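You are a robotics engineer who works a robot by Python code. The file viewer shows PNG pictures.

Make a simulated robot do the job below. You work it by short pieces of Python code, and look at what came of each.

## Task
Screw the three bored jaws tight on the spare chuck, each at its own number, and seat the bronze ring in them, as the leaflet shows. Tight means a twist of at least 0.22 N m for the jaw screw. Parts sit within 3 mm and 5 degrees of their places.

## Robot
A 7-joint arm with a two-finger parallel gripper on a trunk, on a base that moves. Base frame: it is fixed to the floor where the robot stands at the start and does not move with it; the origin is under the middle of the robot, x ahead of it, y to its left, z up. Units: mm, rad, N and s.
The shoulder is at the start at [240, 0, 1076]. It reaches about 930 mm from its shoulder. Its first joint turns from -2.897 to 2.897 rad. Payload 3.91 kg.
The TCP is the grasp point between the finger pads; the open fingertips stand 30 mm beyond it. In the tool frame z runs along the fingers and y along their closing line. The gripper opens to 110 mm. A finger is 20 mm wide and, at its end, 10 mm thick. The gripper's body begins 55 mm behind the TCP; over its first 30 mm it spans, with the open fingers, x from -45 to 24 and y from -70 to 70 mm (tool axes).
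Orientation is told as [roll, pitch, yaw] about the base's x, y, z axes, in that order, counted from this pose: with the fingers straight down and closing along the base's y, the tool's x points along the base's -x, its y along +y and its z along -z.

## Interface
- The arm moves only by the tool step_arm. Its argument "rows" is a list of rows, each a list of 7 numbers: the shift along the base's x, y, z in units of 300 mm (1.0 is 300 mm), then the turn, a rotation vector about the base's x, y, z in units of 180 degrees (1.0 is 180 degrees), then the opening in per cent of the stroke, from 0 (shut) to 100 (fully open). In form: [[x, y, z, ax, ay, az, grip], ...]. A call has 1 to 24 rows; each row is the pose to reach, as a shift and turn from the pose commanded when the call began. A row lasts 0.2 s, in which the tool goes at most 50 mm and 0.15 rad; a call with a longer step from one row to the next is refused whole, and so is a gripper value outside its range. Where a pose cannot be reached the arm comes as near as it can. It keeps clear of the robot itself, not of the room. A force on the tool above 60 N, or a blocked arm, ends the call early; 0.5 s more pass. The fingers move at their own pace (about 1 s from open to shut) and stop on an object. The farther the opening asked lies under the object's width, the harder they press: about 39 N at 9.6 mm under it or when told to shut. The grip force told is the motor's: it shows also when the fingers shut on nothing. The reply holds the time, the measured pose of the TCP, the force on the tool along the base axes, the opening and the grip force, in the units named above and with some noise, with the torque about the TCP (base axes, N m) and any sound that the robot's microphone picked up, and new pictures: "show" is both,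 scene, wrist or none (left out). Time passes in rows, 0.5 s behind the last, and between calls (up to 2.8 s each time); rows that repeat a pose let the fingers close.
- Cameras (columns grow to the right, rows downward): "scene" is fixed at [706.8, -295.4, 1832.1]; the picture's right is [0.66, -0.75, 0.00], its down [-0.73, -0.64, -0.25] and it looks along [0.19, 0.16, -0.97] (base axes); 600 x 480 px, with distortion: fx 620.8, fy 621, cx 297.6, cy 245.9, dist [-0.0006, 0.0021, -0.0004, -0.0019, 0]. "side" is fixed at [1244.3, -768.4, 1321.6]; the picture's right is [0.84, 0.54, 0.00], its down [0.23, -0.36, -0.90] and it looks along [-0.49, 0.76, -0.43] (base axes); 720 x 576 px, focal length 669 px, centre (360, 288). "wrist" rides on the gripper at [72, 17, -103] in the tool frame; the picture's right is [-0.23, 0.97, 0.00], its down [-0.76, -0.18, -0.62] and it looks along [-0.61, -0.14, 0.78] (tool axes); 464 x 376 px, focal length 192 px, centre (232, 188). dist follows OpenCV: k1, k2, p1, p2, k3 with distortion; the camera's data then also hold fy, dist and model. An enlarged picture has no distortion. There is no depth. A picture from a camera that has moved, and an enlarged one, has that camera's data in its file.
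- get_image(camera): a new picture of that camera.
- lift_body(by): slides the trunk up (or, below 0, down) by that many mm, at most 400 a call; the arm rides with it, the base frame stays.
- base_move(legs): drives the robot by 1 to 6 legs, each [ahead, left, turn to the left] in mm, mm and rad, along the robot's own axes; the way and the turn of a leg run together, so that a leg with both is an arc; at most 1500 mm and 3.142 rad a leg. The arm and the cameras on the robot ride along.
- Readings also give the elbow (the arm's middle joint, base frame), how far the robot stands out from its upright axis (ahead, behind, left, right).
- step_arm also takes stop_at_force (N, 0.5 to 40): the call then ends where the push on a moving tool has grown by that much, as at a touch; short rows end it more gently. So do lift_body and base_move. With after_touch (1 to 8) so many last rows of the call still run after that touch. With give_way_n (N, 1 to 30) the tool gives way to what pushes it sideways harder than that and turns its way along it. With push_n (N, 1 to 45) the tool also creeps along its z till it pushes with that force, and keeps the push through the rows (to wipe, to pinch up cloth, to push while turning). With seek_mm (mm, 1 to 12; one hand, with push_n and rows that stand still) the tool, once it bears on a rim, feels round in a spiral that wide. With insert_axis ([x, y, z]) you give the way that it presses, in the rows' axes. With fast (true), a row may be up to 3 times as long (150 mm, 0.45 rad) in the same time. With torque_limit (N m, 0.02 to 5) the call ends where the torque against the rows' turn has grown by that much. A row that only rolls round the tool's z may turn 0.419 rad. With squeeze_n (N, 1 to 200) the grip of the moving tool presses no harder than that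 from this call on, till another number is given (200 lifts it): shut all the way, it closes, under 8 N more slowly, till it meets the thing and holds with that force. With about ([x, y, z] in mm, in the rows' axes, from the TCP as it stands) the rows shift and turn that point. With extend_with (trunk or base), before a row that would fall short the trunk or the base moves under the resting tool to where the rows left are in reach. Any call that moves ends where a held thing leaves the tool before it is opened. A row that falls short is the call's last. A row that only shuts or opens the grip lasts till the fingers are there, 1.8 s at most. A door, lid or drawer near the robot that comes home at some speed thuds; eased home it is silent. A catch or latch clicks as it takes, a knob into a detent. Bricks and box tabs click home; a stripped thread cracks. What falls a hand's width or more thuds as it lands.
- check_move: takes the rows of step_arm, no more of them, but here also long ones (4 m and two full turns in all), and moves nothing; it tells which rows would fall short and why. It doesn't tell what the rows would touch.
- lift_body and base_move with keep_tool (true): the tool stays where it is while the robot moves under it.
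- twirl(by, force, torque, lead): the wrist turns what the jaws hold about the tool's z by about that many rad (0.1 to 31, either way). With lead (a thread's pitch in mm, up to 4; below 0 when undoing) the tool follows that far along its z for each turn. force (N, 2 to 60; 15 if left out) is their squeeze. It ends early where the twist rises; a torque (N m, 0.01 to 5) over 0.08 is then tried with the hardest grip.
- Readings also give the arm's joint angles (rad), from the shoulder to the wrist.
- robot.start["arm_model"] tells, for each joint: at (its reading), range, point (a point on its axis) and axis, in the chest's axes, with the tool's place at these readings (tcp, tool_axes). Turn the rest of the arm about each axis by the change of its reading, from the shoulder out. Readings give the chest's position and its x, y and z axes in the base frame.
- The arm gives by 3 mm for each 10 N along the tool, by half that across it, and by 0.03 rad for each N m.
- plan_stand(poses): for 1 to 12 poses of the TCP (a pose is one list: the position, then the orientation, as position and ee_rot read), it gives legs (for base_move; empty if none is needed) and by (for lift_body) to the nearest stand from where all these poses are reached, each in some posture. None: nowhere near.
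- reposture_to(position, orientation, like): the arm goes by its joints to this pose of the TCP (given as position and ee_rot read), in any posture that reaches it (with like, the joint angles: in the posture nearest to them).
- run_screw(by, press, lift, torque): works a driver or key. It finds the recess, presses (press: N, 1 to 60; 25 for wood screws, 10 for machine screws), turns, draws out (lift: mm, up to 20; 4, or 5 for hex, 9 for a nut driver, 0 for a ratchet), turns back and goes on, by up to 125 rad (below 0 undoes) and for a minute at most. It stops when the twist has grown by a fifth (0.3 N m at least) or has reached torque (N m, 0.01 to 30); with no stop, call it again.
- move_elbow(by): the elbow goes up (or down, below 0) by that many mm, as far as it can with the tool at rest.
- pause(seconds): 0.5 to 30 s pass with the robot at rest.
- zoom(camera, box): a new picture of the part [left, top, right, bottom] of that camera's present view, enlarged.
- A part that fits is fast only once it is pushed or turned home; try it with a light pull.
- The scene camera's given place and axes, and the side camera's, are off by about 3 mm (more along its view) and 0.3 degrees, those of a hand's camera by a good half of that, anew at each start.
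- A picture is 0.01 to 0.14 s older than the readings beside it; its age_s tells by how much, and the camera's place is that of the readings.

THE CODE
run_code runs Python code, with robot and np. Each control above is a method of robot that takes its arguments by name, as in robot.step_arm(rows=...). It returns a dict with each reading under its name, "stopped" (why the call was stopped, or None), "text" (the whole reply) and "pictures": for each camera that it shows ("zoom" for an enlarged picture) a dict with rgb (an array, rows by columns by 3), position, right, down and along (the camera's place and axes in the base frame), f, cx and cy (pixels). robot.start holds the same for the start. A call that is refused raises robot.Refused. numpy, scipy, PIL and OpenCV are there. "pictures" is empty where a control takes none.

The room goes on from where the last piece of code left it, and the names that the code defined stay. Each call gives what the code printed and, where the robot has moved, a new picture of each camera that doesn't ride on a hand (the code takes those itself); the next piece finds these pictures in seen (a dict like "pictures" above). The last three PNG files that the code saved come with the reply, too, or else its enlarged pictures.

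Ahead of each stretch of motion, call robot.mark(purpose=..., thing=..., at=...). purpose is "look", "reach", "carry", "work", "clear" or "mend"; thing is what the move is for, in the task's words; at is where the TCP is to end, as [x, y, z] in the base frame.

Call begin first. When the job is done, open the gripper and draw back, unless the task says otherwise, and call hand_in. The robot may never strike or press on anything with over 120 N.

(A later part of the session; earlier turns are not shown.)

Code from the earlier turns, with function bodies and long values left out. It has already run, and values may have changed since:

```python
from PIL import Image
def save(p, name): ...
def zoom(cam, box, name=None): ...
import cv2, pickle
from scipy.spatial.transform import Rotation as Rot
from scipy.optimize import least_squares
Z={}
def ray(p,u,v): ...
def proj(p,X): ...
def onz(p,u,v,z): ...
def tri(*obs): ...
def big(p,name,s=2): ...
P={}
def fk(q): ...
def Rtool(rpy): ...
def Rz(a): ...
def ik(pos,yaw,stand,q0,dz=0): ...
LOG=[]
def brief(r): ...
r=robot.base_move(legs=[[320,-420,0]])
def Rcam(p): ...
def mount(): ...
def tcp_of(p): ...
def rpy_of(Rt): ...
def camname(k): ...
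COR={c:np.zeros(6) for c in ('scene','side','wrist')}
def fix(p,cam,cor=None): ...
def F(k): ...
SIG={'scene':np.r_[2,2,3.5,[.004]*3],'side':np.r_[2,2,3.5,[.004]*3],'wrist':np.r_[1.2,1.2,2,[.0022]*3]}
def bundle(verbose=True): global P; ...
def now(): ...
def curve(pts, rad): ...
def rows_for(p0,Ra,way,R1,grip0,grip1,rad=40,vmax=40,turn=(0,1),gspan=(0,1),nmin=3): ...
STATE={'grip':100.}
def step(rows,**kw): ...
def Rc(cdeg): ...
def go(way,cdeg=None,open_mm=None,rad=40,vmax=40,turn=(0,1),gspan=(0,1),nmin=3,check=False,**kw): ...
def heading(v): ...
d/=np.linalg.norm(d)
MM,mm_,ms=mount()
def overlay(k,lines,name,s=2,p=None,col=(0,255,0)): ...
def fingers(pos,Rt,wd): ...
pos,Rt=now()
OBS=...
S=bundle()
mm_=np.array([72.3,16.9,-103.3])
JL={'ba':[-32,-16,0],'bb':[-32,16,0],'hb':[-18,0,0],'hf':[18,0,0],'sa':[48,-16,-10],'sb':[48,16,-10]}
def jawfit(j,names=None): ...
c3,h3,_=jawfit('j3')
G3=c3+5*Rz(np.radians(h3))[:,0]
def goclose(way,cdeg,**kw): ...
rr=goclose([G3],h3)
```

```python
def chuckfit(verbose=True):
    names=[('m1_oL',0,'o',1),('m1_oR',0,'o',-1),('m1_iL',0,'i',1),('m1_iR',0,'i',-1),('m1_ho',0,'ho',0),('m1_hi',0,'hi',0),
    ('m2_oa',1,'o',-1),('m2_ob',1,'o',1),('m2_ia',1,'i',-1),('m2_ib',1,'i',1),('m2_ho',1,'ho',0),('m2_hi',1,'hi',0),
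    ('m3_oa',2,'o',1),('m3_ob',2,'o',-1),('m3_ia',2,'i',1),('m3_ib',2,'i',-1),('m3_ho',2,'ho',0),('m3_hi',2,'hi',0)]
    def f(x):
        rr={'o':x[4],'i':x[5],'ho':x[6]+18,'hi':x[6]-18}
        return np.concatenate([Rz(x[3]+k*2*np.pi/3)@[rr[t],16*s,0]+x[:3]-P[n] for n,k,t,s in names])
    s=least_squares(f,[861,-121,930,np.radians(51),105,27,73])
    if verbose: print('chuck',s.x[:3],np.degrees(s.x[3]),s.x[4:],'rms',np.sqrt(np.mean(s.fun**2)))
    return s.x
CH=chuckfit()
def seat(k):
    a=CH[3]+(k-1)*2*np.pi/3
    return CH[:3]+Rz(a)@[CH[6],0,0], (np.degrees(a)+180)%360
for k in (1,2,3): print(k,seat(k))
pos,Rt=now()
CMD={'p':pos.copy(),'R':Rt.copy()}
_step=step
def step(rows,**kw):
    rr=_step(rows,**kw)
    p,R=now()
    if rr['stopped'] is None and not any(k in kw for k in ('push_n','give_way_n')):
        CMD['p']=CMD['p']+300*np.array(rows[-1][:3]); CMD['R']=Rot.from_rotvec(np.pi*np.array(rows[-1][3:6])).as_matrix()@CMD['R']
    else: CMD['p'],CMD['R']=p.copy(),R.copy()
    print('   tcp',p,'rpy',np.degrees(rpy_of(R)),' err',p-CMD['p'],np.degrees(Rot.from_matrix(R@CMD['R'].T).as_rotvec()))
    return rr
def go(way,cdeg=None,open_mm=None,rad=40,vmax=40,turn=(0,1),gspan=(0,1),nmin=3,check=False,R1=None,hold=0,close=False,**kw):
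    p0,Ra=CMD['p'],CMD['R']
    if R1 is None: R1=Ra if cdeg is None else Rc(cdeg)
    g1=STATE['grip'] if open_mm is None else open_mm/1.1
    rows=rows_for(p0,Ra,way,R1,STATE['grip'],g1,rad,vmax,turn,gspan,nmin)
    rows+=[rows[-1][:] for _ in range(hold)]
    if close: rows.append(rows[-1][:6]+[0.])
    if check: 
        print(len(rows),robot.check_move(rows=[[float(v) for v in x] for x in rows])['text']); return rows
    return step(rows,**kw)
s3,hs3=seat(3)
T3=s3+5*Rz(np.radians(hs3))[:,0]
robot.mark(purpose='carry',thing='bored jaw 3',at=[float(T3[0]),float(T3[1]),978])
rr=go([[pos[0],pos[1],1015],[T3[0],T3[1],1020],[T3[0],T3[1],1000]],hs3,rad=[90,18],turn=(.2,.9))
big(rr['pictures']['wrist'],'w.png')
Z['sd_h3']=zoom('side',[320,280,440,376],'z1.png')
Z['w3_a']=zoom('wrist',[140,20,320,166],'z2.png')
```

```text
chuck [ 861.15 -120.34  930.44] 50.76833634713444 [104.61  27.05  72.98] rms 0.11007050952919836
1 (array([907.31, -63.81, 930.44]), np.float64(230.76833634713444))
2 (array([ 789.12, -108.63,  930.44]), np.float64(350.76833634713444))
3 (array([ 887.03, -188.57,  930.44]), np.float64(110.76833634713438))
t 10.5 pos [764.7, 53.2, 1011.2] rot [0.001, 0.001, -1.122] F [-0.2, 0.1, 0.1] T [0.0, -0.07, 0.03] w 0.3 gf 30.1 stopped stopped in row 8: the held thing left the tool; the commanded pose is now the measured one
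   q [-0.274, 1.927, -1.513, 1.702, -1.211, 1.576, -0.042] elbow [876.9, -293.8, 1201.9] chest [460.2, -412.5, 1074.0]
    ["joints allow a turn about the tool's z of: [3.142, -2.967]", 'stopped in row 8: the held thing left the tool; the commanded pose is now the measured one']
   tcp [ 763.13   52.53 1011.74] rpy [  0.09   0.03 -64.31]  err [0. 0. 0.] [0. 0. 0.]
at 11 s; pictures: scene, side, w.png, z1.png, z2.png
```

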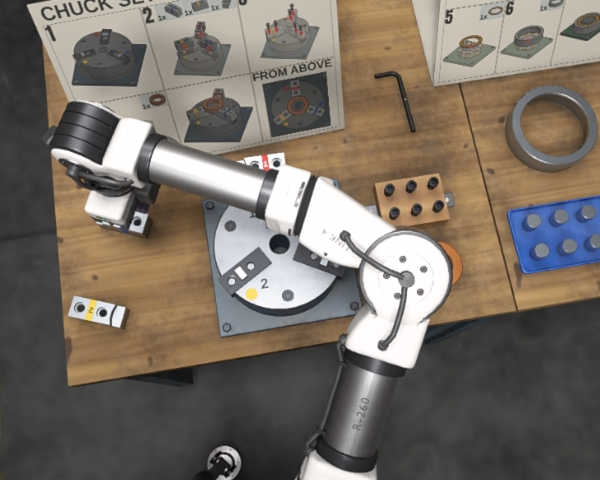

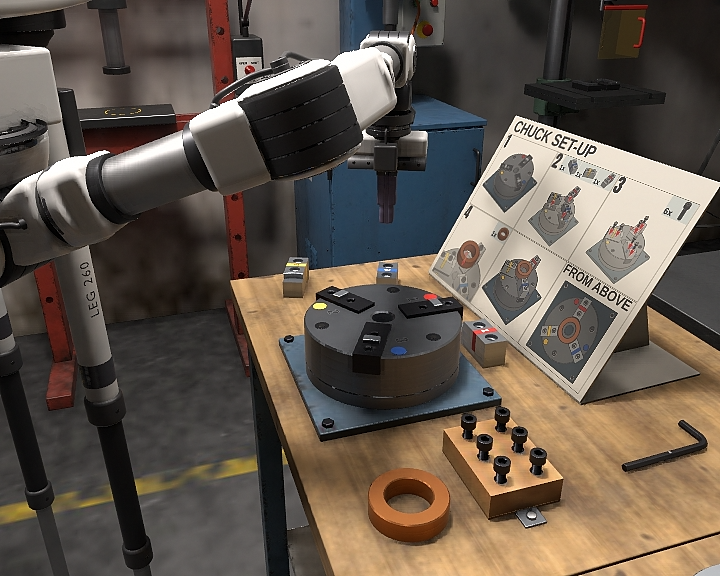

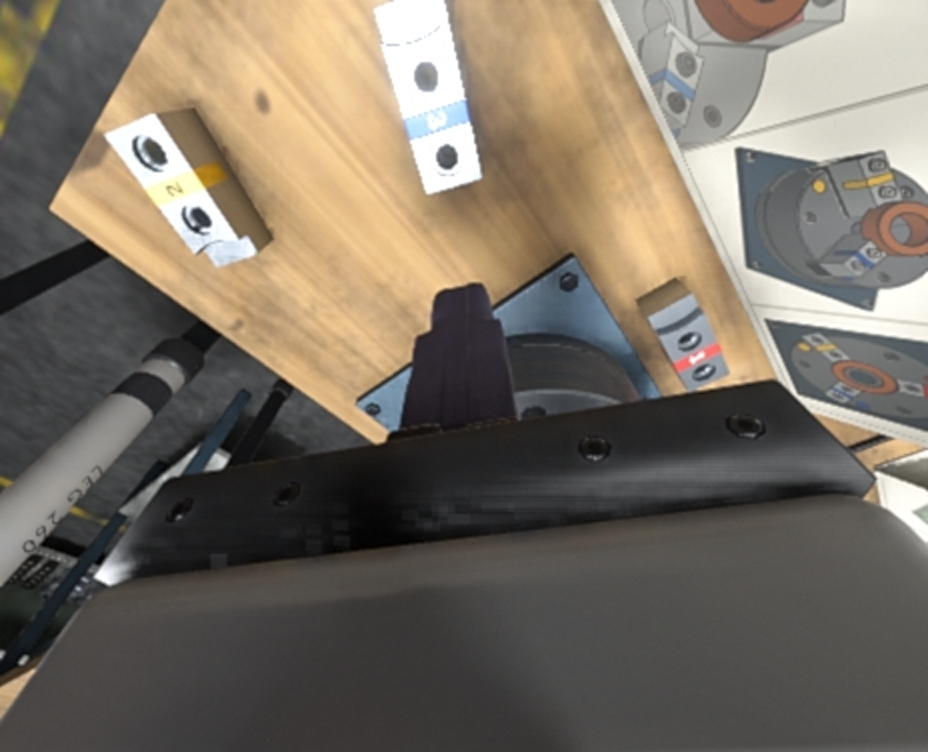

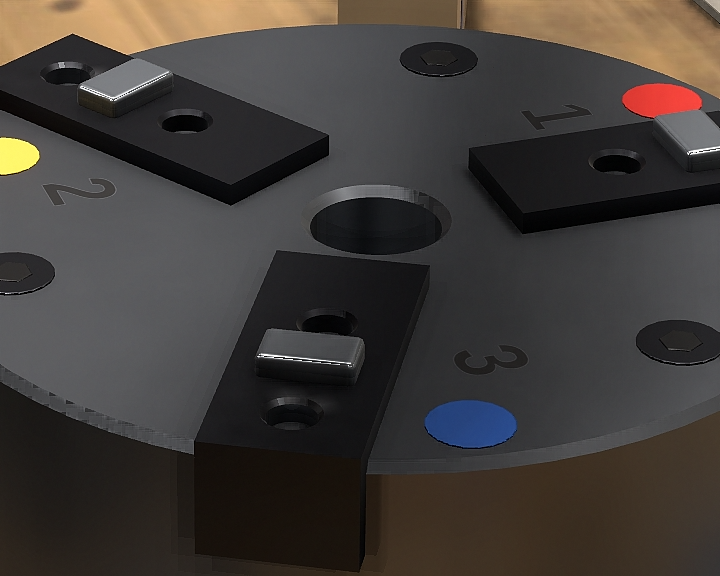

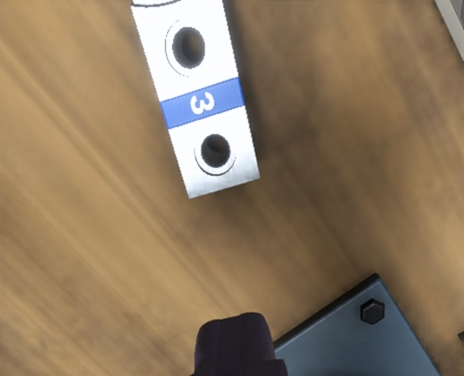

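```python
print(rr['text'])
Z['sd_j3b']=zoom('side',[330,225,450,321])
Z['w3_b']=zoom('wrist',[160,0,285,101])
def jawlines(c,hdeg,Rm=None):
    Rm=Rz(np.radians(hdeg)) if Rm is None else Rm
    t=np.linspace(0,2*np.pi,33)
    L=[[[30,-16,0],[-32,-16,0],[-32,16,0],[30,16,0]],[[38,-16,-10],[48,-16,-10],[48,16,-10],[38,16,-10]],[[-32,-16,-38],[48,-16,-38],[48,16,-38],[-32,16,-38],[-32,-16,-38]]]
    for x,z0 in ((-32,0),(48,-10)):
        for y in(-16,16): L.append([[x,y,z0],[x,y,-38]])
    for x in(-18,18): L.append(np.c_[x+8.75*np.cos(t),8.75*np.sin(t),0*t])
    return [np.array(l,float)@Rm.T+c for l in L]
overlay('sd_j3b',jawlines(c3,h3),'z1.png',s=1.5)
overlay('w3_b',jawlines(c3,h3),'z2.png',s=2)
overlay('w2_a',jawlines(c3,h3),'z3.png',s=2)
```

```text
clock: 10.5
position: [764.7, 53.2, 1011.2]
ee_rot: [0.001, 0.001, -1.122]
force: [-0.2, 0.1, 0.1]
wrist_torque: [0.0, -0.07, 0.03]
gripper_width: 0.3
grip_force: 30.1
joint angles: [-0.274, 1.927, -1.513, 1.702, -1.211, 1.576, -0.042]
elbow: [876.9, -293.8, 1201.9]
joints allow a turn about the tool's z of: [3.142, -2.967]
trunk travel left (down, up): [-589.0, 94.0]
robot x, y, heading: [319.8, -412.2, -0.006]
stands out: [627.0, 340.0, 567.0, 340.0]
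chest position: [460.2, -412.5, 1074.0]
chest axes: [[1.0, -0.0092, 0.0008], [0.0092, 1.0, -0.0018], [-0.0008, 0.0018, 1.0]]
stopped in row 8: the held thing left the tool; the commanded pose is now the measured one
at 11 s; pictures: z1.png, z2.png, z3.png
```

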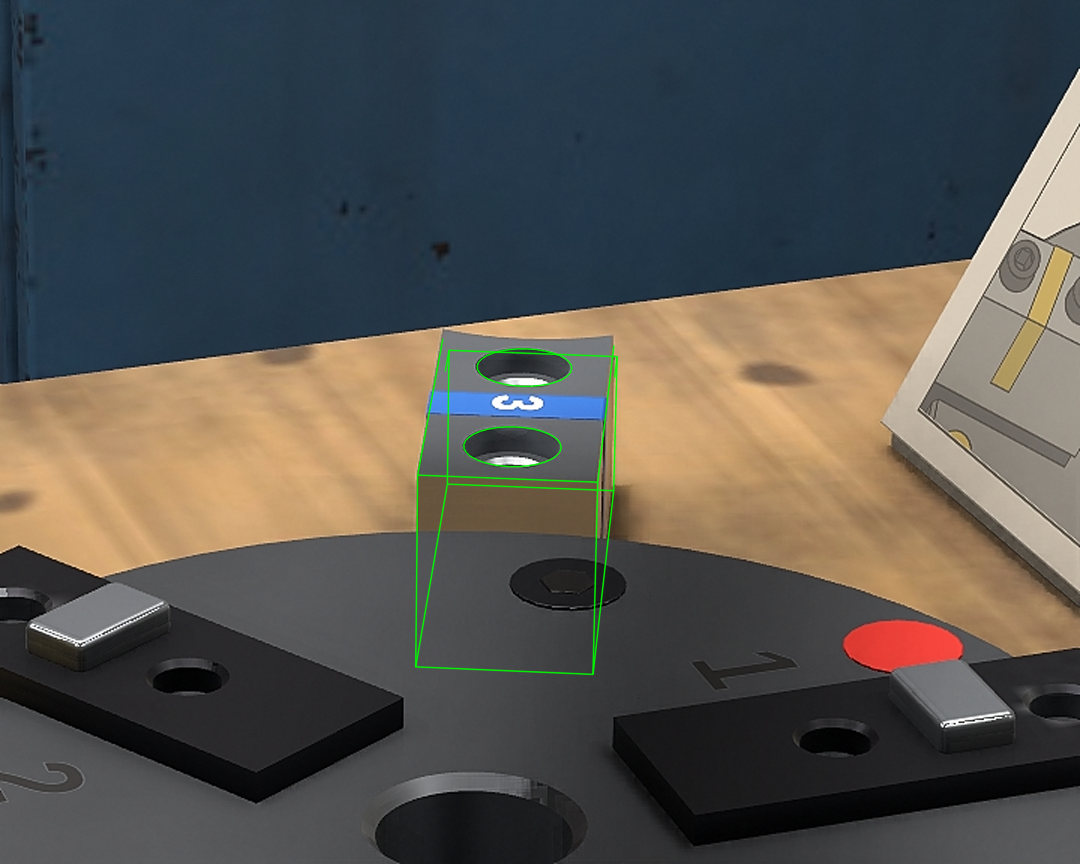

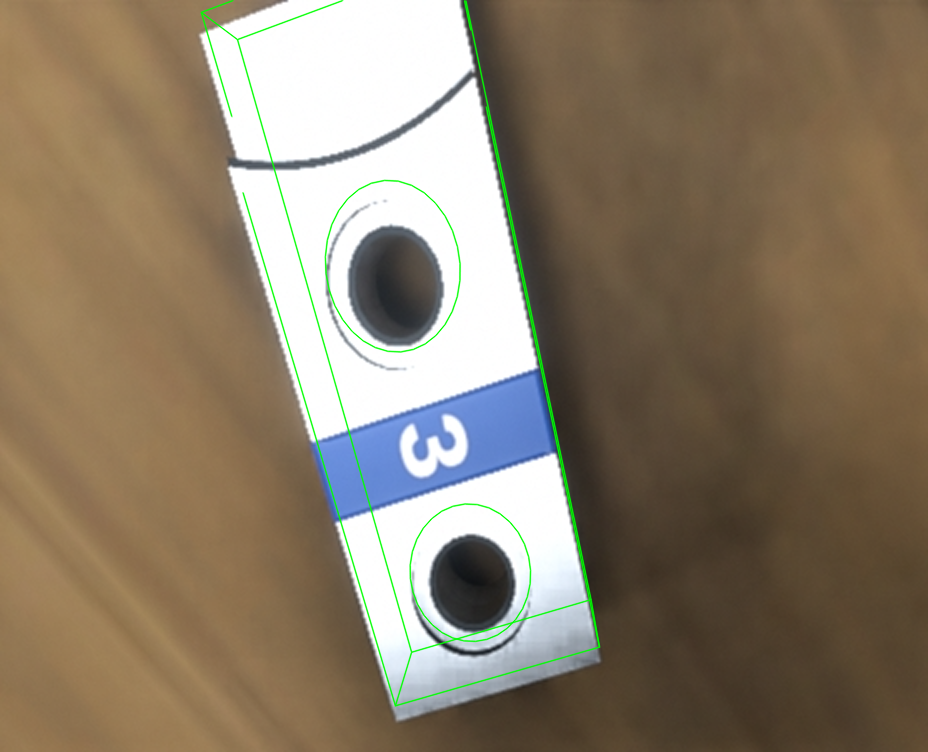

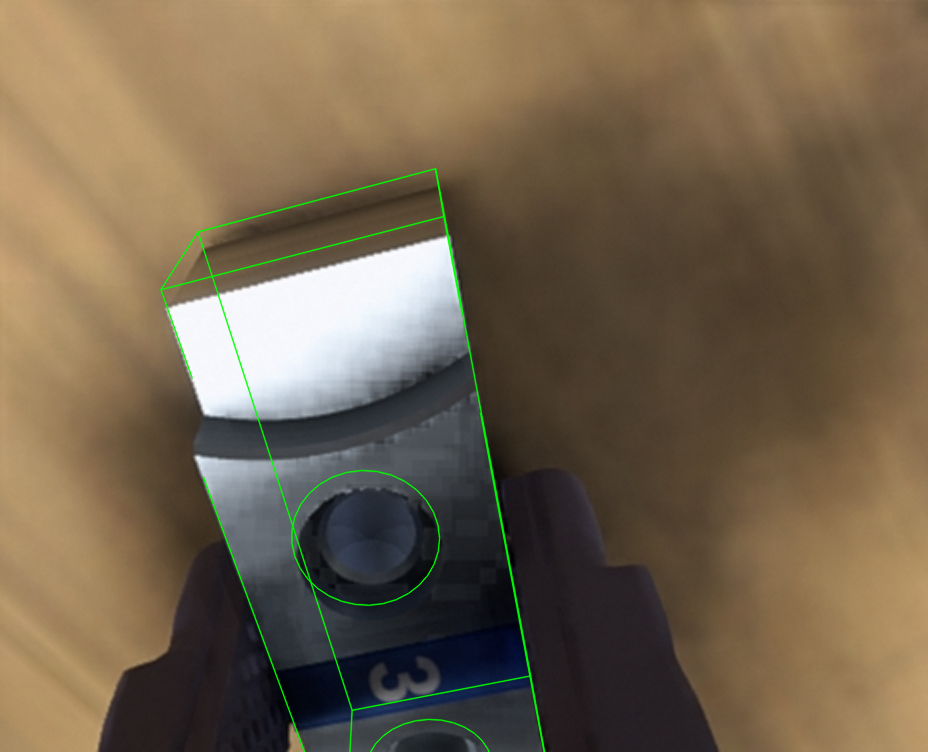

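```python
OBS+=[('w2_a','j3_sb',83,153),('w2_a','j3_sa',224,118),('w2_a','j3_bot_sb',103,124),('w3_b','j3_bb',198,360),('w3_b','j3_ba',300,330),('w3_b','j3_sb',100,17)]
Z['w3_c']=zoom('wrist',[45,45,165,142],'z1.png')
Z['w3_d']=zoom('wrist',[255,115,375,212],'z2.png')
Z['sd_f3']=zoom('side',[330,150,450,246])
pos,Rt=now()
overlay('sd_f3',fingers(pos,Rt,0.3),'z3.png',s=1.5)
for k in Z:
    if k.startswith('w'): print(k,Z[k]['age_s'],Z[k]['position'])
for x in LOG: print(x['clock'],x['position'],tcp_of(x['pictures']['wrist'])[0],x['ee_rot'],np.round(rpy_of(tcp_of(x['pictures']['wrist'])[1]),4).tolist(),x['pictures']['wrist']['age_s'])
for x in LOG+[r,robot.start]:
    p_,R_,_=fk(np.array(x['joint angles'])); A=np.array(x['chest axes'])
    print('fk',A.T@p_+x['chest position'],A@p_+x['chest position'],x['position'])
```

```text
w0_a 0.026 [ 603.2    1.4 1174. ]
w0_b 0.026 [ 603.2    1.4 1174. ]
w0_c 0.026 [ 603.2    1.4 1174. ]
w1_a 0.014 [ 714.8  180.1 1038.8]
w1_b 0.014 [ 714.8  180.1 1038.8]
w2_a 0.014 [719.1 176.3 991.7]
w3_a 0.045 [ 746.9  124.9 1115.1]
w3_b 0.045 [ 746.9  124.9 1115.1]
w3_c 0.045 [ 746.9  124.9 1115.1]
w3_d 0.045 [ 746.9  124.9 1115.1]
6.5 [734.1, 108.5, 934.7] [733.39 107.81 935.78] [0.001, -0.003, -1.092] [0.0005, -0.004, -1.0915] 0.014
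8.6 [735.5, 105.3, 887.8] [736.59 104.79 887.95] [0.002, 0.008, -1.1] [0.0004, 0.0062, -1.0998] 0.014
10.5 [764.7, 53.2, 1011.2] [ 763.13   52.53 1011.74] [0.001, 0.001, -1.122] [0.0015, 0.0005, -1.1225] 0.045
fk [733.89 107.48 935.38] [723.93 112.57 935.38] [734.1, 108.5, 934.7]
fk [736.43 106.39 887.86] [726.49 111.54 887.86] [735.5, 105.3, 887.8]
fk [ 763.43   52.69 1011.28] [ 754.72   58.42 1012.48] [764.7, 53.2, 1011.2]
fk [ 676.16  -16.42 1071.37] [ 668.37  -12.32 1070.73] [675.8, -15.4, 1071.0]
fk [ 351.16  400.53 1071.45] [ 351.16  400.53 1071.45] [350.9, 401.4, 1071.1]
at 11 s; pictures: z1.png, z2.png, z3.png
```

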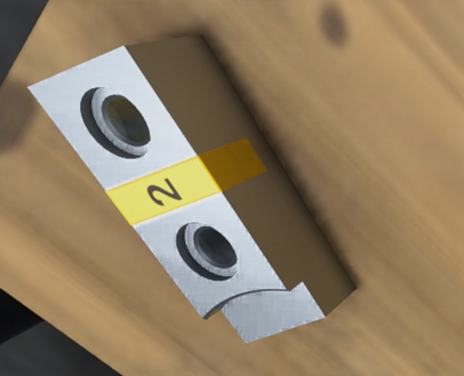

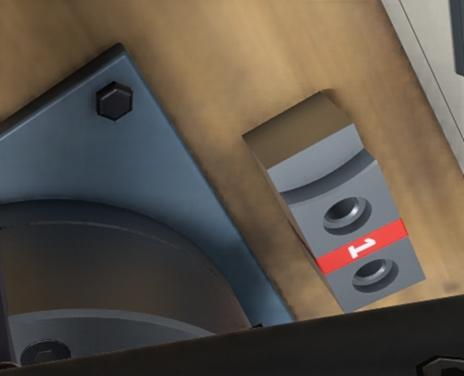

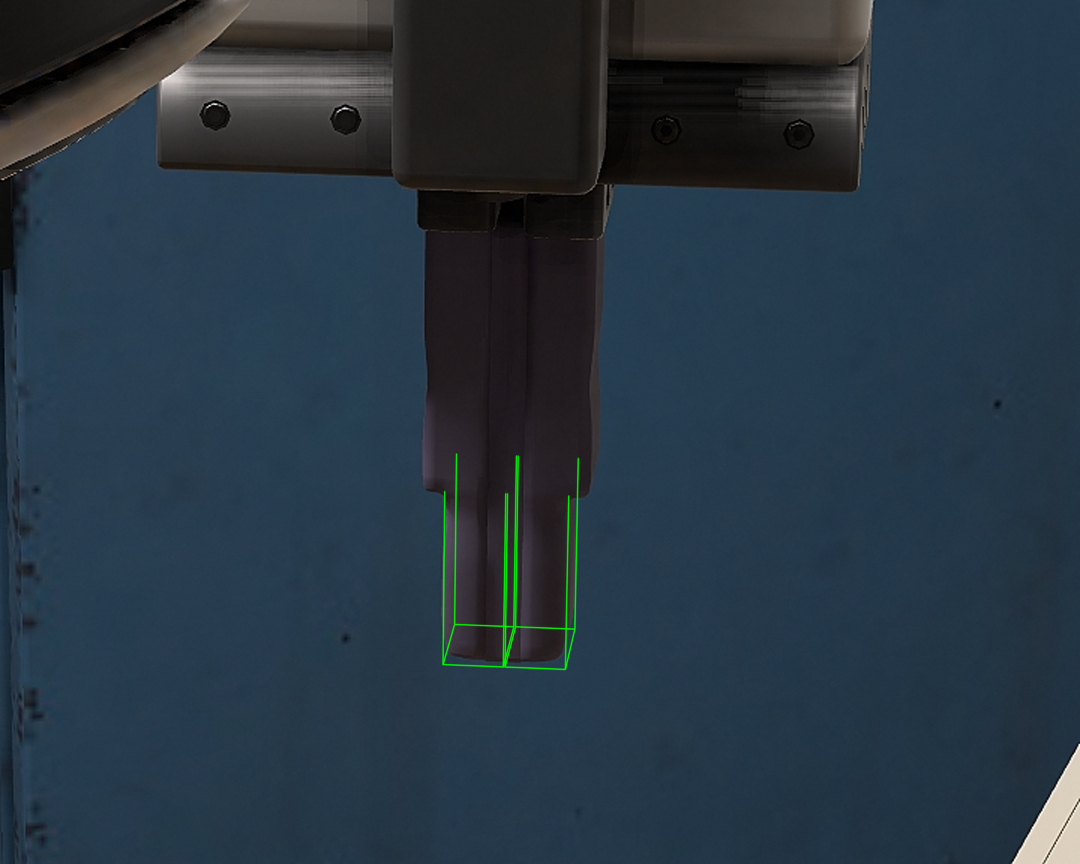

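```python
OBS+=[('w3_c','j2_bb',27,86),('w3_c','j2_ba',124,46),('w3_c','j2_hb',115,123),('w3_c','j2_hf',207,251),('w3_c','j2_sa',325,317),('w3_c','j2_sb',247,343),('w3_c','j2_bota',357,288),
('w3_d','j1_ba',427,278),('w3_d','j1_hb',375,274),('w3_d','j1_hf',347,215),('w3_d','j1_sa',354,123),('w3_d','j1_sb',266,168),('w3_d','j1_bot_sb',243,135),
('sc_m1','j1_sa',85,99),('sc_m1','j1_sb',98,206),('sc_m1','j1_bot_sb',108,240)]
VE={}
def view(k): return k.split('_')[0] if k.startswith('w') else None
def F(k):
    c=COR[camname(k)].copy()
    if view(k) in VE: c=c+VE[view(k)]
    return fix(Z[k],camname(k),c)
def bundle(verbose=True,vs=np.r_[[.5]*3,[.001]*3]):
    cnt={}
    for o in OBS: cnt[o[1]]=cnt.get(o[1],0)+1
    names=[n for n in cnt if cnt[n]>=2]; idx={n:i for i,n in enumerate(names)}
    X0=np.array([tri(*[(F(k),u,v) for k,n2,u,v in OBS if n2==n])[0] for n in names])
    cams=list(COR); keys=sorted({o[0] for o in OBS}); views=sorted({view(k) for k in keys if view(k)})
    by={k:[(idx[o[1]],o[2],o[3]) for o in OBS if o[0]==k and o[1] in idx] for k in keys}
    by={k:np.array(v) for k,v in by.items() if v}; n0=18+6*len(views)
    RC={k:Rcam(Z[k]) for k in by}
    def f(x):
        X=x[n0:].reshape(-1,3);res=[]
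        for k,a in by.items():
            c=camname(k);i=cams.index(c);cc=x[6*i:6*i+6]*SIG[c]
            if view(k): j=18+6*views.index(view(k)); cc=cc+x[j:j+6]*vs
            Y=((X[a[:,0].astype(int)]-Z[k]['position'])@RC[k]-cc[:3]); Y=Y-np.cross(cc[3:],Y)
            res.append(((Y[:,:2]/Y[:,2:]*Z[k]['f']+[Z[k]['cx'],Z[k]['cy']]-a[:,1:])/1.0).ravel())
        return np.r_[np.concatenate(res),x[:n0]]
    x0=np.r_[np.concatenate([COR[c]/SIG[c] for c in cams]),np.zeros(6*len(views)),X0.ravel()]
    s=least_squares(f,x0,loss='soft_l1',f_scale=2.5)
    for i,c in enumerate(cams): COR[c]=s.x[6*i:6*i+6]*SIG[c]
    for j,v in enumerate(views): VE[v]=s.x[18+6*j:24+6*j]*vs
    cov=np.linalg.inv(s.jac.T@s.jac); sd_=np.sqrt(np.diag(cov))[n0:].reshape(-1,3)
    for n in names: P[n]=s.x[n0:].reshape(-1,3)[idx[n]]
    if verbose:
        for c in cams: print(c,COR[c][:3],np.degrees(COR[c][3:]))
        for v in views: print(v,VE[v][:3],np.degrees(VE[v][3:]))
        res=[(k,n,np.round(proj(F(k),P[n])-[u,v],1)) for k,n,u,v in OBS if n in idx]
        print('rms',np.sqrt(np.mean([e@e/2 for _,_,e in res])),'big',[(k,n,e.tolist()) for k,n,e in res if np.abs(e).max()>2.5])
    return {n:sd_[idx[n]] for n in names}
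S=bundle(vs=np.r_[[.02]*3,[.00005]*3]); S=bundle()
for j in ('j1','j2','j3'): print(j,*jawfit(j)[:2],S[j+'_hb'])
CH=chuckfit(); print(S['bore'])
```

```text
scene [-2.63  2.49 -5.48] [-0.12  0.11 -0.09]
side [ 1.07  4.58 -7.84] [ 0.15 -0.15 -0.05]
wrist [-1.7   0.72  2.78] [ 0.11 -0.01  0.02]
w0 [ 0.  0. -0.] [-0.  0.  0.]
w1 [0.01 0.02 0.02] [-0.  0. -0.]
w2 [-0.01 -0.01 -0.01] [ 0. -0. -0.]
w3 [-0.01 -0.01 -0.01] [ 0. -0.  0.]
rms 0.9611314087603527 big [('sd_j3', 'j3_ba', [-3.3, 0.7]), ('w1_a', 'j3_sb', [-0.1, 5.0]), ('w1_a', 'j3_sa', [-0.3, 3.3]), ('w1_b', 'j2_ba', [1.7, 2.8]), ('w2_a', 'j3_sb', [-2.2, -3.5]), ('w2_a', 'j3_sa', [-1.5, -7.0]), ('w2_a', 'j3_bot_sb', [-1.6, -5.7])]
scene [-1.49  1.81 -0.19] [-0.08 -0.03 -0.03]
side [ 0.83  0.99 -1.05] [ 0.11 -0.08 -0.02]
wrist [-0.45  1.58  1.99] [-0.08 -0.12  0.03]
w0 [ 0.15  0.5  -0.2 ] [-0.04  0.01 -0.02]
w1 [-0.03  0.71  0.79] [-0.01  0.02  0.  ]
w2 [-0.42 -0.48 -0.32] [ 0.02 -0.01 -0.01]
w3 [ 0.2  -0.41 -0.05] [ 0.01 -0.04  0.03]
rms 0.5494708718337221 big [('sd_j3', 'j3_ba', [-3.2, 0.4])]
j1 [955.39  -4.74 878.46] 139.6964856212785 [0.78 0.73 1.63]
j2 [599.04  36.6  878.65] -60.6809781015937 [0.81 0.75 1.65]
j3 [737.95 100.64 878.56] 117.24869277374351 [0.66 0.74 1.66]
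chuck [ 861.3  -120.74  930.34] 50.8240232329205 [104.72  27.07  73.06] rms 0.11869309440987222
[0.66 0.7  1.51]
at 11 s; pictures: none, as the robot has not moved
```

```python
c3,h3,_=jawfit('j3')
G3=c3+5*Rz(np.radians(h3))[:,0]; G3[2]=877
robot.mark(purpose='mend',thing='bored jaw 3',at=G3.tolist())
rr=go([[G3[0],G3[1],960],G3],h3,50,rad=45,vmax=26,gspan=(0,.25),turn=(0,.5),hold=1,close=True)
Z['sd_g4']=zoom('side',[330,215,450,311],'z1.png')
p=CMD['p']
rr=go([p+[0,0,10]],vmax=3.5,hold=3)
Z['sd_g5']=zoom('side',[330,215,450,311],'z2.png')
Z['w4_a']=zoom('wrist',[160,55,330,193],'z3.png')
```

```text
t 13.5 pos [736.6, 104.5, 876.9] rot [-0.001, 0.001, -1.099] F [1.0, 0.1, -0.5] T [0.06, -0.02, 0.02] w 31.8 gf 39.1 stopped None
   q [-0.457, 1.752, -1.724, 1.618, -1.395, 1.41, -0.007] elbow [866.6, -229.5, 1133.7] chest [459.9, -414.4, 1073.6]
    ['mean force: [-0.19, 0.36, 0.11]', "joints allow a turn about the tool's z of: [3.142, -2.967]"]
   tcp [736.82 105.39 877.32] rpy [  0.02  -0.02 -63.  ]  err [1.16 0.3  0.32] [-0.01 -0.03 -0.25]
t 15.0 pos [735.8, 103.9, 887.6] rot [-0.001, -0.001, -1.099] F [0.6, -1.1, -5.7] T [-0.01, 0.0, -0.01] w 32.0 gf 39.0 stopped None
   q [-0.454, 1.765, -1.712, 1.618, -1.382, 1.422, -0.009] elbow [862.7, -233.0, 1139.8] chest [460.1, -414.1, 1073.6]
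    ['mean force: [0.18, 0.15, -5.83]', "joints allow a turn about the tool's z of: [3.142, -2.967]"]
   tcp [735.89 104.19 886.13] rpy [ -0.01  -0.02 -62.91]  err [ 0.23 -0.89 -0.87] [-0.03 -0.   -0.15]
at 15 s; pictures: scene, side, z1.png, z2.png, z3.png
```

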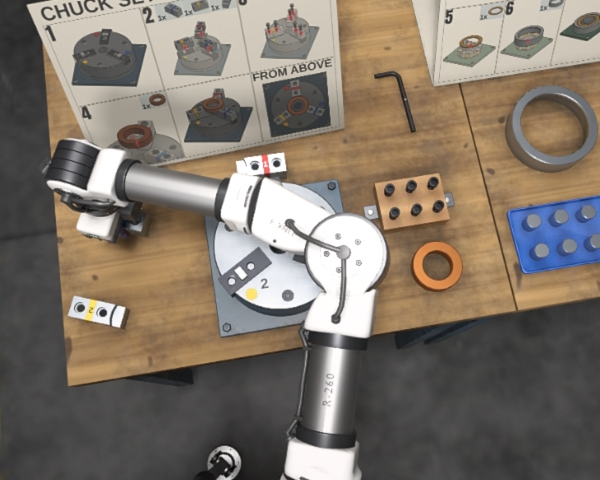

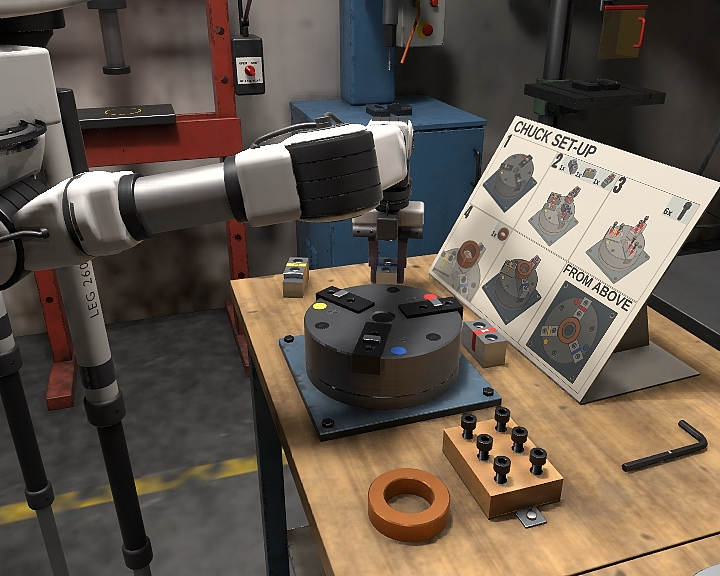

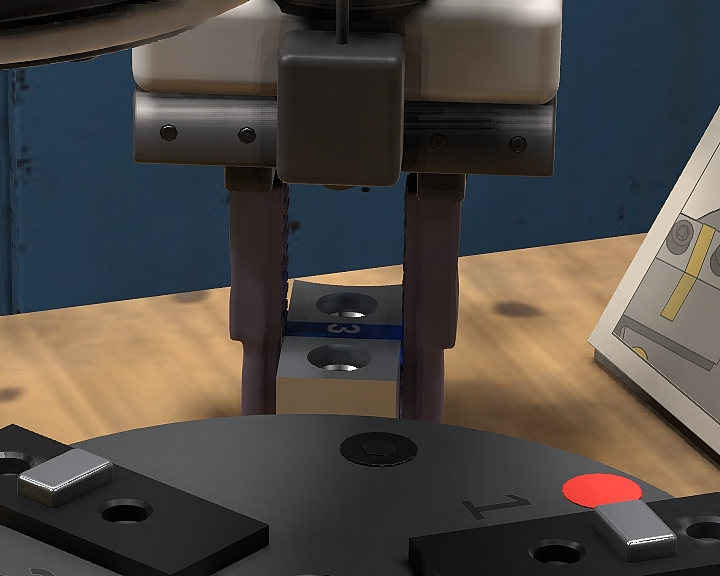

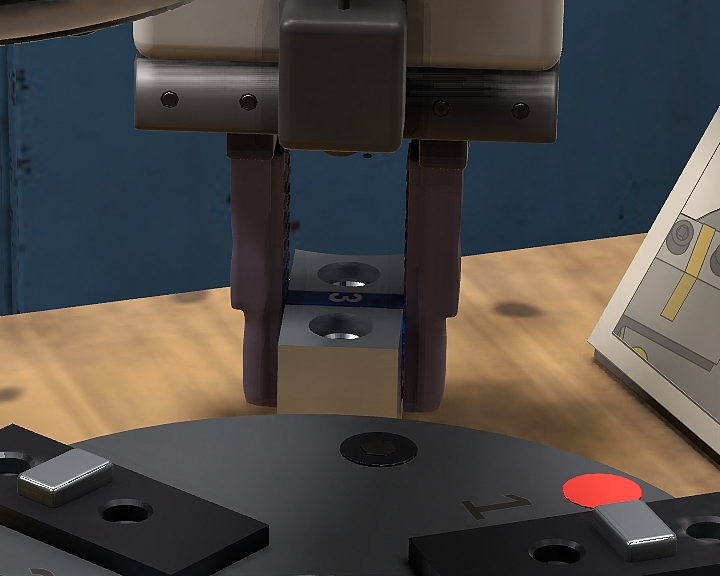

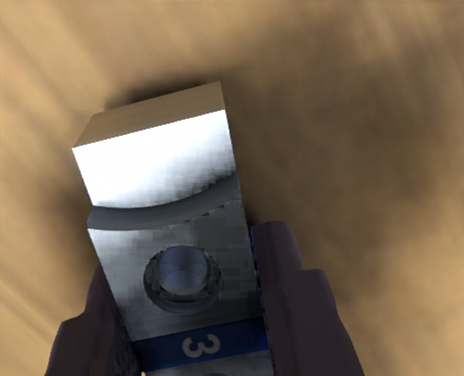

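```python
s3,hs3=seat(3)
T3=s3+5*Rz(np.radians(hs3))[:,0]
robot.mark(purpose='carry',thing='bored jaw 3',at=[float(T3[0]),float(T3[1]),967])
p=CMD['p']
rr=go([[p[0],p[1],998],[T3[0],T3[1],1002],[T3[0],T3[1],985]],hs3,rad=[80,16],turn=(.2,.9),vmax=24,hold=0)
big(rr['pictures']['wrist'],'w.png')
Z['sd_h3']=zoom('side',[320,280,440,376],'z1.png')
Z['w5_a']=zoom('wrist',[140,20,330,174],'z2.png')
```

```text
t 20.2 pos [887.1, -184.0, 984.6] rot [0.0, 0.006, -1.205] F [0.3, 0.1, -5.3] T [-0.01, 0.01, -0.01] w 32.0 gf 39.3 stopped None
   q [0.482, 1.843, -1.395, 2.114, -1.248, 1.569, -0.288] elbow [881.2, -548.1, 1177.5] chest [460.1, -414.3, 1073.6]
    ["joints allow a turn about the tool's z of: [3.316, -2.793]"]
   tcp [ 886.08 -184.24  985.05] rpy [  0.08   0.34 -69.05]  err [0.59 0.11 0.05] [0.34 0.05 0.12]
at 20 s; pictures: scene, side, w.png, z1.png, z2.png
```

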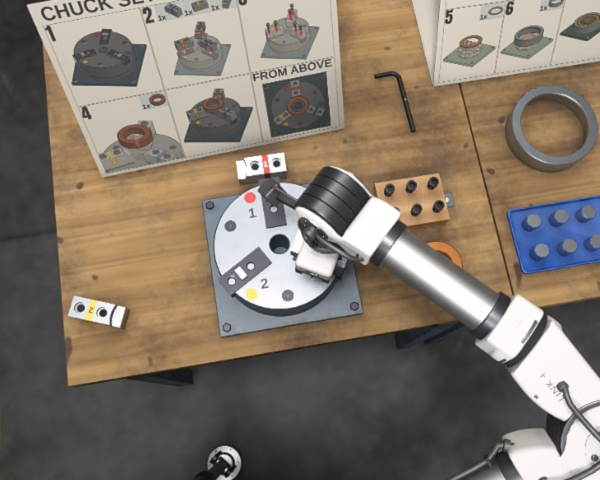

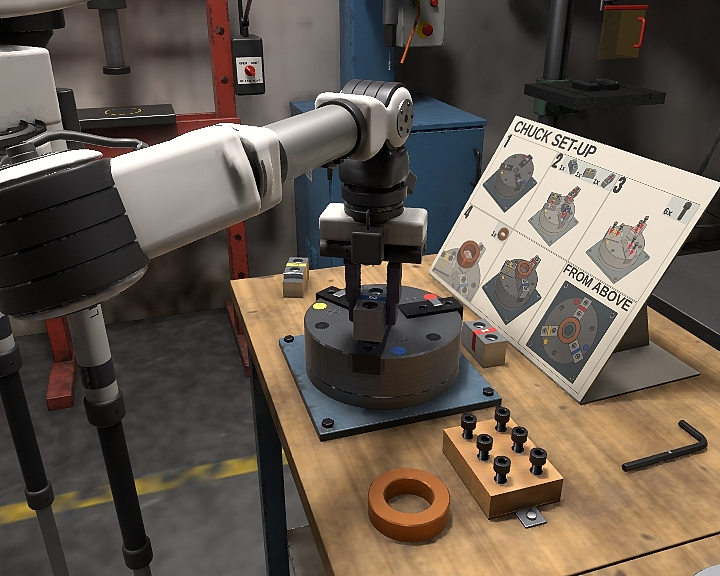

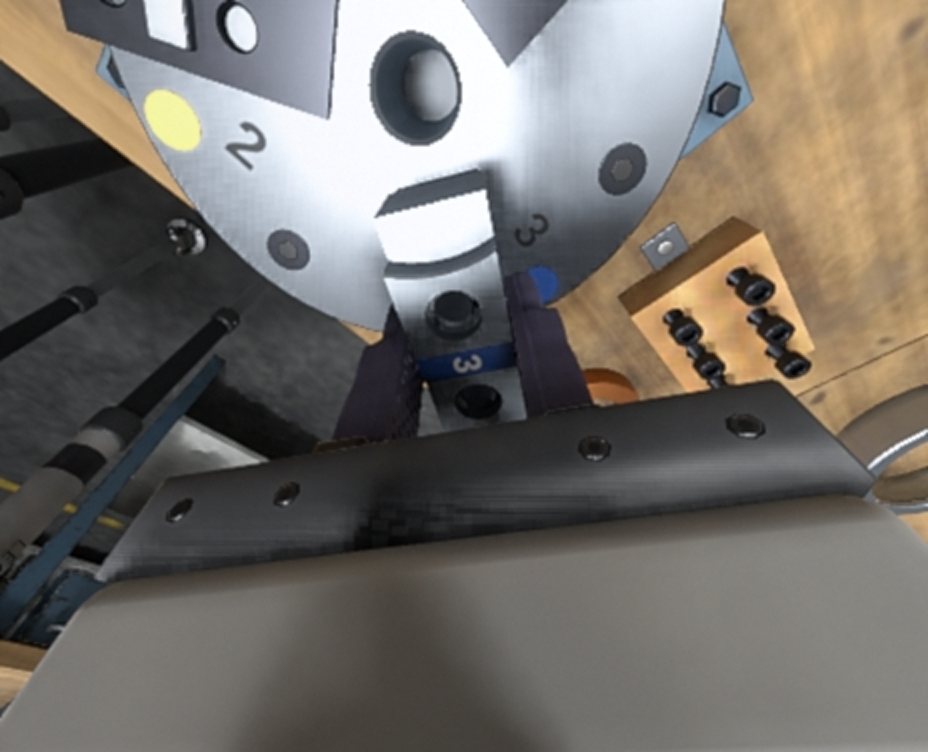

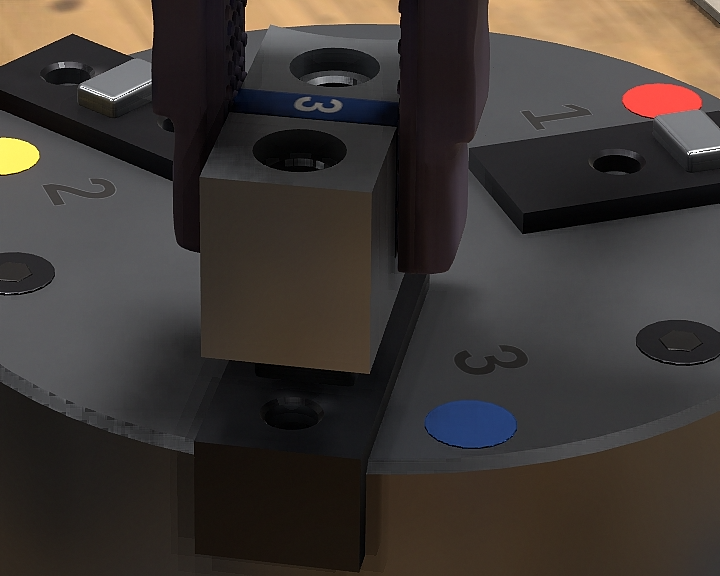

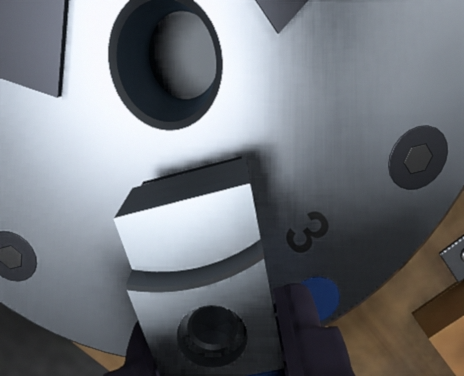

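```python
Z['w5_b']=zoom('wrist',[25,0,185,130],'z1.png')
Z['w5_c']=zoom('wrist',[300,95,425,196],'z2.png')
Z['w5_d']=zoom('wrist',[175,70,275,151],'z3.png')
```

```text
at 20 s; pictures: z1.png, z2.png, z3.png
```

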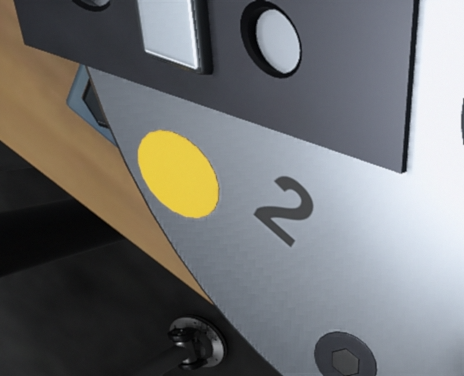

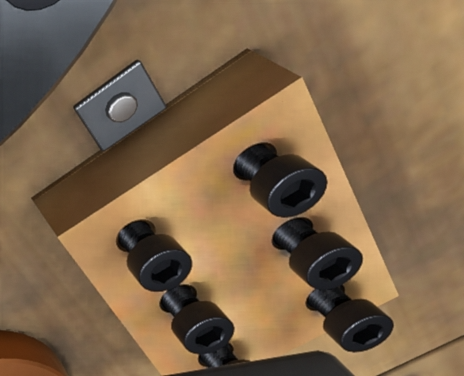

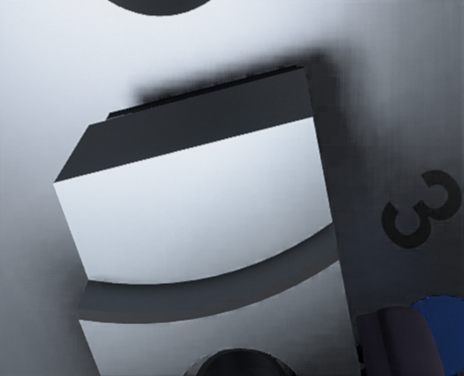

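```python
OBS+=[('w5_b','m2_ob',24,45),('w5_b','m2_ib',401,172),('w5_b','yel',178,174),('w5_b','m2_hi',270,38),('w5_a','m1_iR',277,33),
('w5_b','cs_a',345,361),('w5_a','cs_b',418,157),('sc_m2','cs_a',496,422),('sd_m2','cs_a',300,483),('sc_m1','cs_b',588,400),('sd_m1','cs_b',249,371),
('w5_c','blk_a',58,236),('w5_c','blk_c',303,78),('w5_c','blk_d',399,296),('sc_blk','blk_c',90,140),('sc_blk','blk_d',473,79),('sd_blk','blk_d',719,474),
('w5_c','s0',297,191),('w5_c','s1',333,268),('w5_c','s2',365,333),('w5_c','s3',166,270),('w5_c','s4',209,337)]
S=bundle(); CH=chuckfit()
JP={'ba':[-32,-16,0],'bb':[-32,16,0],'hb':[-18,0,0],'hf':[18,0,0],'sa':[48,-16,-10],'sb':[48,16,-10],'bot_ba':[-32,-16,-38],'bot_bb':[-32,16,-38],'bot_sa':[48,-16,-38],'bot_sb':[48,16,-38]}
def heldfit(obs,c0,h0,tiltsig=0.01):
    def pose(x): return x[:3],Rot.from_rotvec(x[3:]).as_matrix()@Rz(np.radians(h0))
    FF={k:F(k) for k,_,_,_ in obs}
    def f(x):
        c,R=pose(x); return np.r_[np.concatenate([proj(FF[k],R@JP[n]+c)-[u,v] for k,n,u,v in obs]),x[3:5]/tiltsig]
    s=least_squares(f,np.r_[c0,0,0,0]); c,R=pose(s.x)
    print('res',np.round(s.fun[:-2],1).tolist()); return c,R
def report(c,R,k):
    s,hs=seat(k); Rs=Rz(np.radians(hs)); bot=c+R@[0,0,-38]
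    print('bottom middle rel seat (inward,left,up)',Rs.T@(bot-s),'rot deg (seat axes)',np.degrees(Rot.from_matrix(Rs.T@R).as_rotvec())); return bot-s
s3,hs3=seat(3)
c,R=heldfit([('w5_d','sb',53,183),('w5_d','sa',313,117),('w5_d','bot_sb',90,125),('w5_d','bot_sa',304,67),
 ('sd_h3','bb',200,177),('sd_h3','ba',372,193),('sd_h3','bot_bb',201,357),('sd_h3','bot_ba',370,374),('sd_h3','hb',300,150),('sd_h3','hf',334,68)],s3+[0,0,56],hs3)
off=report(c,R,3)
print('jaw in tool',CMD['R'].T@(c-CMD['p']))
print(proj(F('w5_d'),P['m3_ib']),proj(F('w5_d'),P['m3_ia']))
```

```text
scene [-1.9  1.8  0.1] [-0.09 -0.02  0.05]
side [-0.38  0.74 -0.32] [ 0.11 -0.01  0.02]
wrist [-0.15  1.45  1.79] [-0.09 -0.13  0.07]
w0 [ 0.15  0.51 -0.15] [-0.04 -0.   -0.  ]
w1 [-0.18  0.77  0.7 ] [-0.01  0.01  0.01]
w2 [-0.58 -0.45 -0.33] [ 0.02 -0.02 -0.01]
w3 [ 0.01 -0.4  -0.05] [ 0.01 -0.07  0.04]
w5 [ 0.57 -0.09  0.01] [-0.    0.05 -0.02]
rms 0.6162397108394343 big [('sd_j3', 'j3_ba', [-3.1, 0.5]), ('w5_c', 'blk_d', [-3.0, -0.7]), ('w5_c', 's2', [2.7, 0.2])]
chuck [ 860.96 -120.63  930.58] 50.738290926293104 [104.67  27.02  73.01] rms 0.11393182155955474
res [-1.1, -0.8, -0.4, 0.6, -1.3, -0.8, 0.9, 1.8, -0.3, -0.4, -0.1, -0.5, 0.6, 0.5, 0.1, 0.5, 0.3, 0.6, 2.5, 0.1]
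bottom middle rel seat (inward,left,up) [ 0.88 -1.41 17.92] rot deg (seat axes) [-0.26 -0.13  0.06]
jaw in tool [-3.95  0.85 -1.5 ]
[104.27 117.72] [296.08  69.17]
at 20 s; pictures: none, as the robot has not moved
```

```python
def lower(dxy,gap,slow_from=8,over=3,force=10,fine=1.2,rv=(0,0,0),**kw):
    rows=[];g=STATE['grip']; n1=max(2,int(np.ceil((gap-slow_from)/4.5))); rv=np.array(rv,float)
    for i in range(1,n1+1):
        a=min(1,i/(n1-0.5)); rows.append([dxy[0]*a/300,dxy[1]*a/300,-(gap-slow_from)*i/n1/300,*(rv*a/np.pi),g])
    n2=int(np.ceil((slow_from+over)/fine))
    for i in range(1,n2+1): rows.append([dxy[0]/300,dxy[1]/300,-(gap-slow_from+(slow_from+over)*i/n2)/300,*(rv/np.pi),g])
    return step(rows,stop_at_force=force,**kw)
rr=lower(-off[:2],off[2])
Z['sd_p3']=zoom('side',[320,280,440,376],'z1.png')
Z['w6_d']=zoom('wrist',[175,70,275,151],'z2.png')
```

```text
t 23.7 pos [885.2, -185.8, 967.2] rot [-0.001, 0.003, -1.207] F [-1.2, 0.8, -5.8] T [-0.02, 0.0, 0.0] w 32.0 gf 38.9 stopped stopped in row 13: the force on the tool changed by as much as was asked; the commanded pose now lies on the row's line, as far along as the tool got
   q [0.48, 1.827, -1.431, 2.133, -1.279, 1.548, -0.278] elbow [884.6, -549.7, 1169.1] chest [460.1, -414.3, 1073.5]
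    ["joints allow a turn about the tool's z of: [3.316, -2.793]", "stopped in row 13: the force on the tool changed by as much as was asked; the commanded pose now lies on the row's line, as far along as the tool got"]
   tcp [ 885.08 -185.02  967.32] rpy [ -0.05  -0.01 -69.14]  err [0. 0. 0.] [0. 0. 0.]
at 24 s; pictures: scene, side, z1.png, z2.png
```

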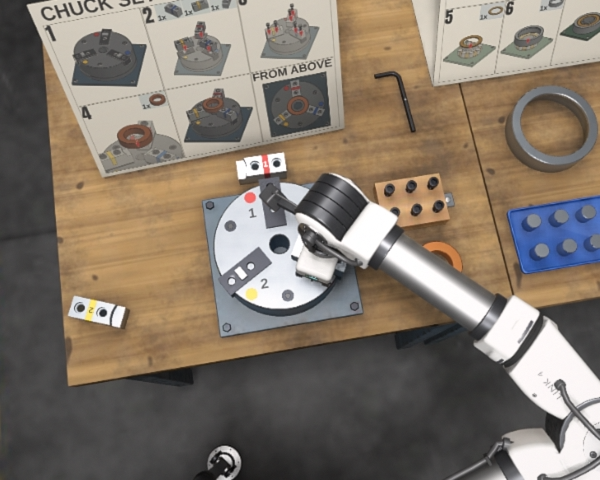

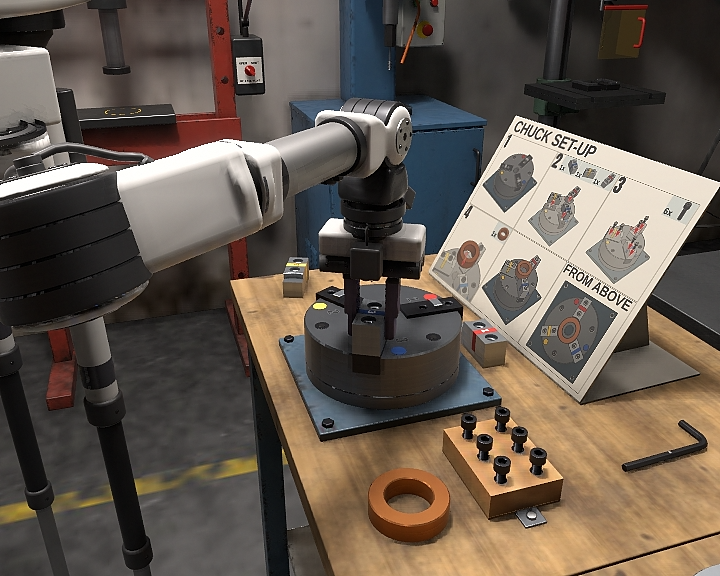

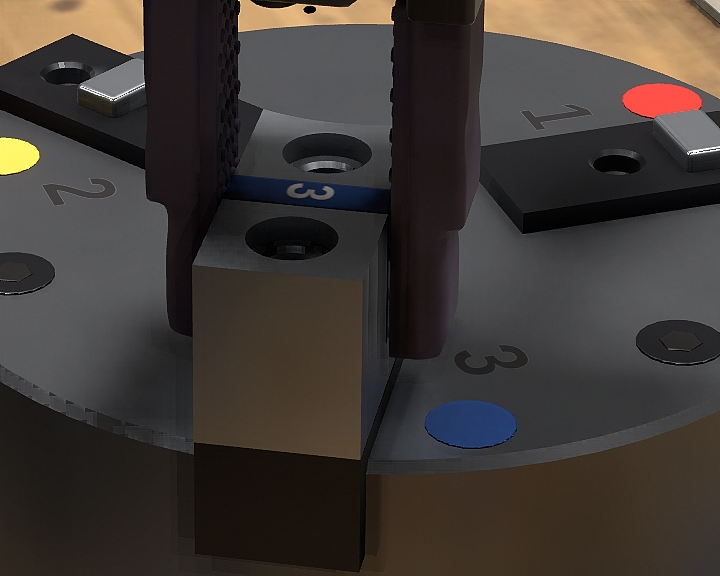

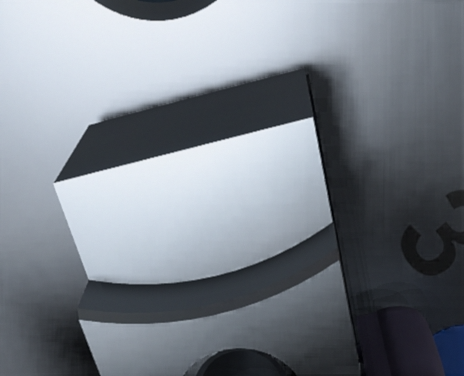

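```python
def release(open_mm,dz=0.):
    return step([[0,0,dz/300,0,0,0,open_mm/1.1]],show='none')
p=CMD['p'].copy()
robot.mark(purpose='clear',thing='bored jaw 3',at=[float(p[0]),float(p[1]),1015])
rr=release(50)
c2,h2,_=jawfit('j2')
G2=c2+4*Rz(np.radians(h2))[:,0]; G2[2]=877
robot.mark(purpose='reach',thing='bored jaw 2',at=G2.tolist())
rr=go([[p[0],p[1],1006],[p[0]-25,p[1]+20,1022],[G2[0],G2[1],990],G2],h2+180,rad=[12,25,70],vmax=36,turn=(.15,.8),hold=1,close=True)
Z['sd_p3b']=zoom('side',[320,280,440,376],'z1.png')
Z['sd_g6']=zoom('side',[240,215,360,311],'z2.png')
Z['w7_a']=zoom('wrist',[160,70,330,208],'z3.png')
```

```text
t 24.4 pos [885.3, -185.8, 967.3] rot [-0.001, 0.003, -1.207] F [0.0, -0.1, 0.3] T [0.0, -0.04, -0.02] w 49.9 gf 0.1 stopped None
   q [0.48, 1.827, -1.431, 2.133, -1.279, 1.548, -0.279] elbow [884.6, -549.7, 1169.1] chest [459.8, -414.4, 1073.7]
    ['mean force: [-0.25, 0.05, -2.14]', "joints allow a turn about the tool's z of: [3.316, -2.793]"]
   tcp [ 885.2  -185.03  967.43] rpy [ -0.04  -0.02 -69.14]  err [ 0.12 -0.01  0.11] [-0.01 -0.01 -0.  ]
t 29.5 pos [599.4, 32.3, 878.1] rot [0.003, 0.003, -1.063] F [0.2, 0.5, 0.7] T [-0.09, 0.08, 0.0] w 31.9 gf 39.4 stopped None
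   q [-0.501, 1.775, -1.679, 2.0, -1.431, 1.389, 0.389] elbow [856.4, -217.2, 1141.8] chest [460.5, -413.1, 1072.8]
    ['mean force: [0.06, 0.08, 0.14]', "joints allow a turn about the tool's z of: [2.618, -3.316]"]
   tcp [599.63  32.22 876.95] rpy [  0.16   0.   -60.98]  err [-1.39 -1.28 -0.05] [ 0.08 -0.13 -0.23]
at 30 s; pictures: scene, side, z1.png, z2.png, z3.png
```

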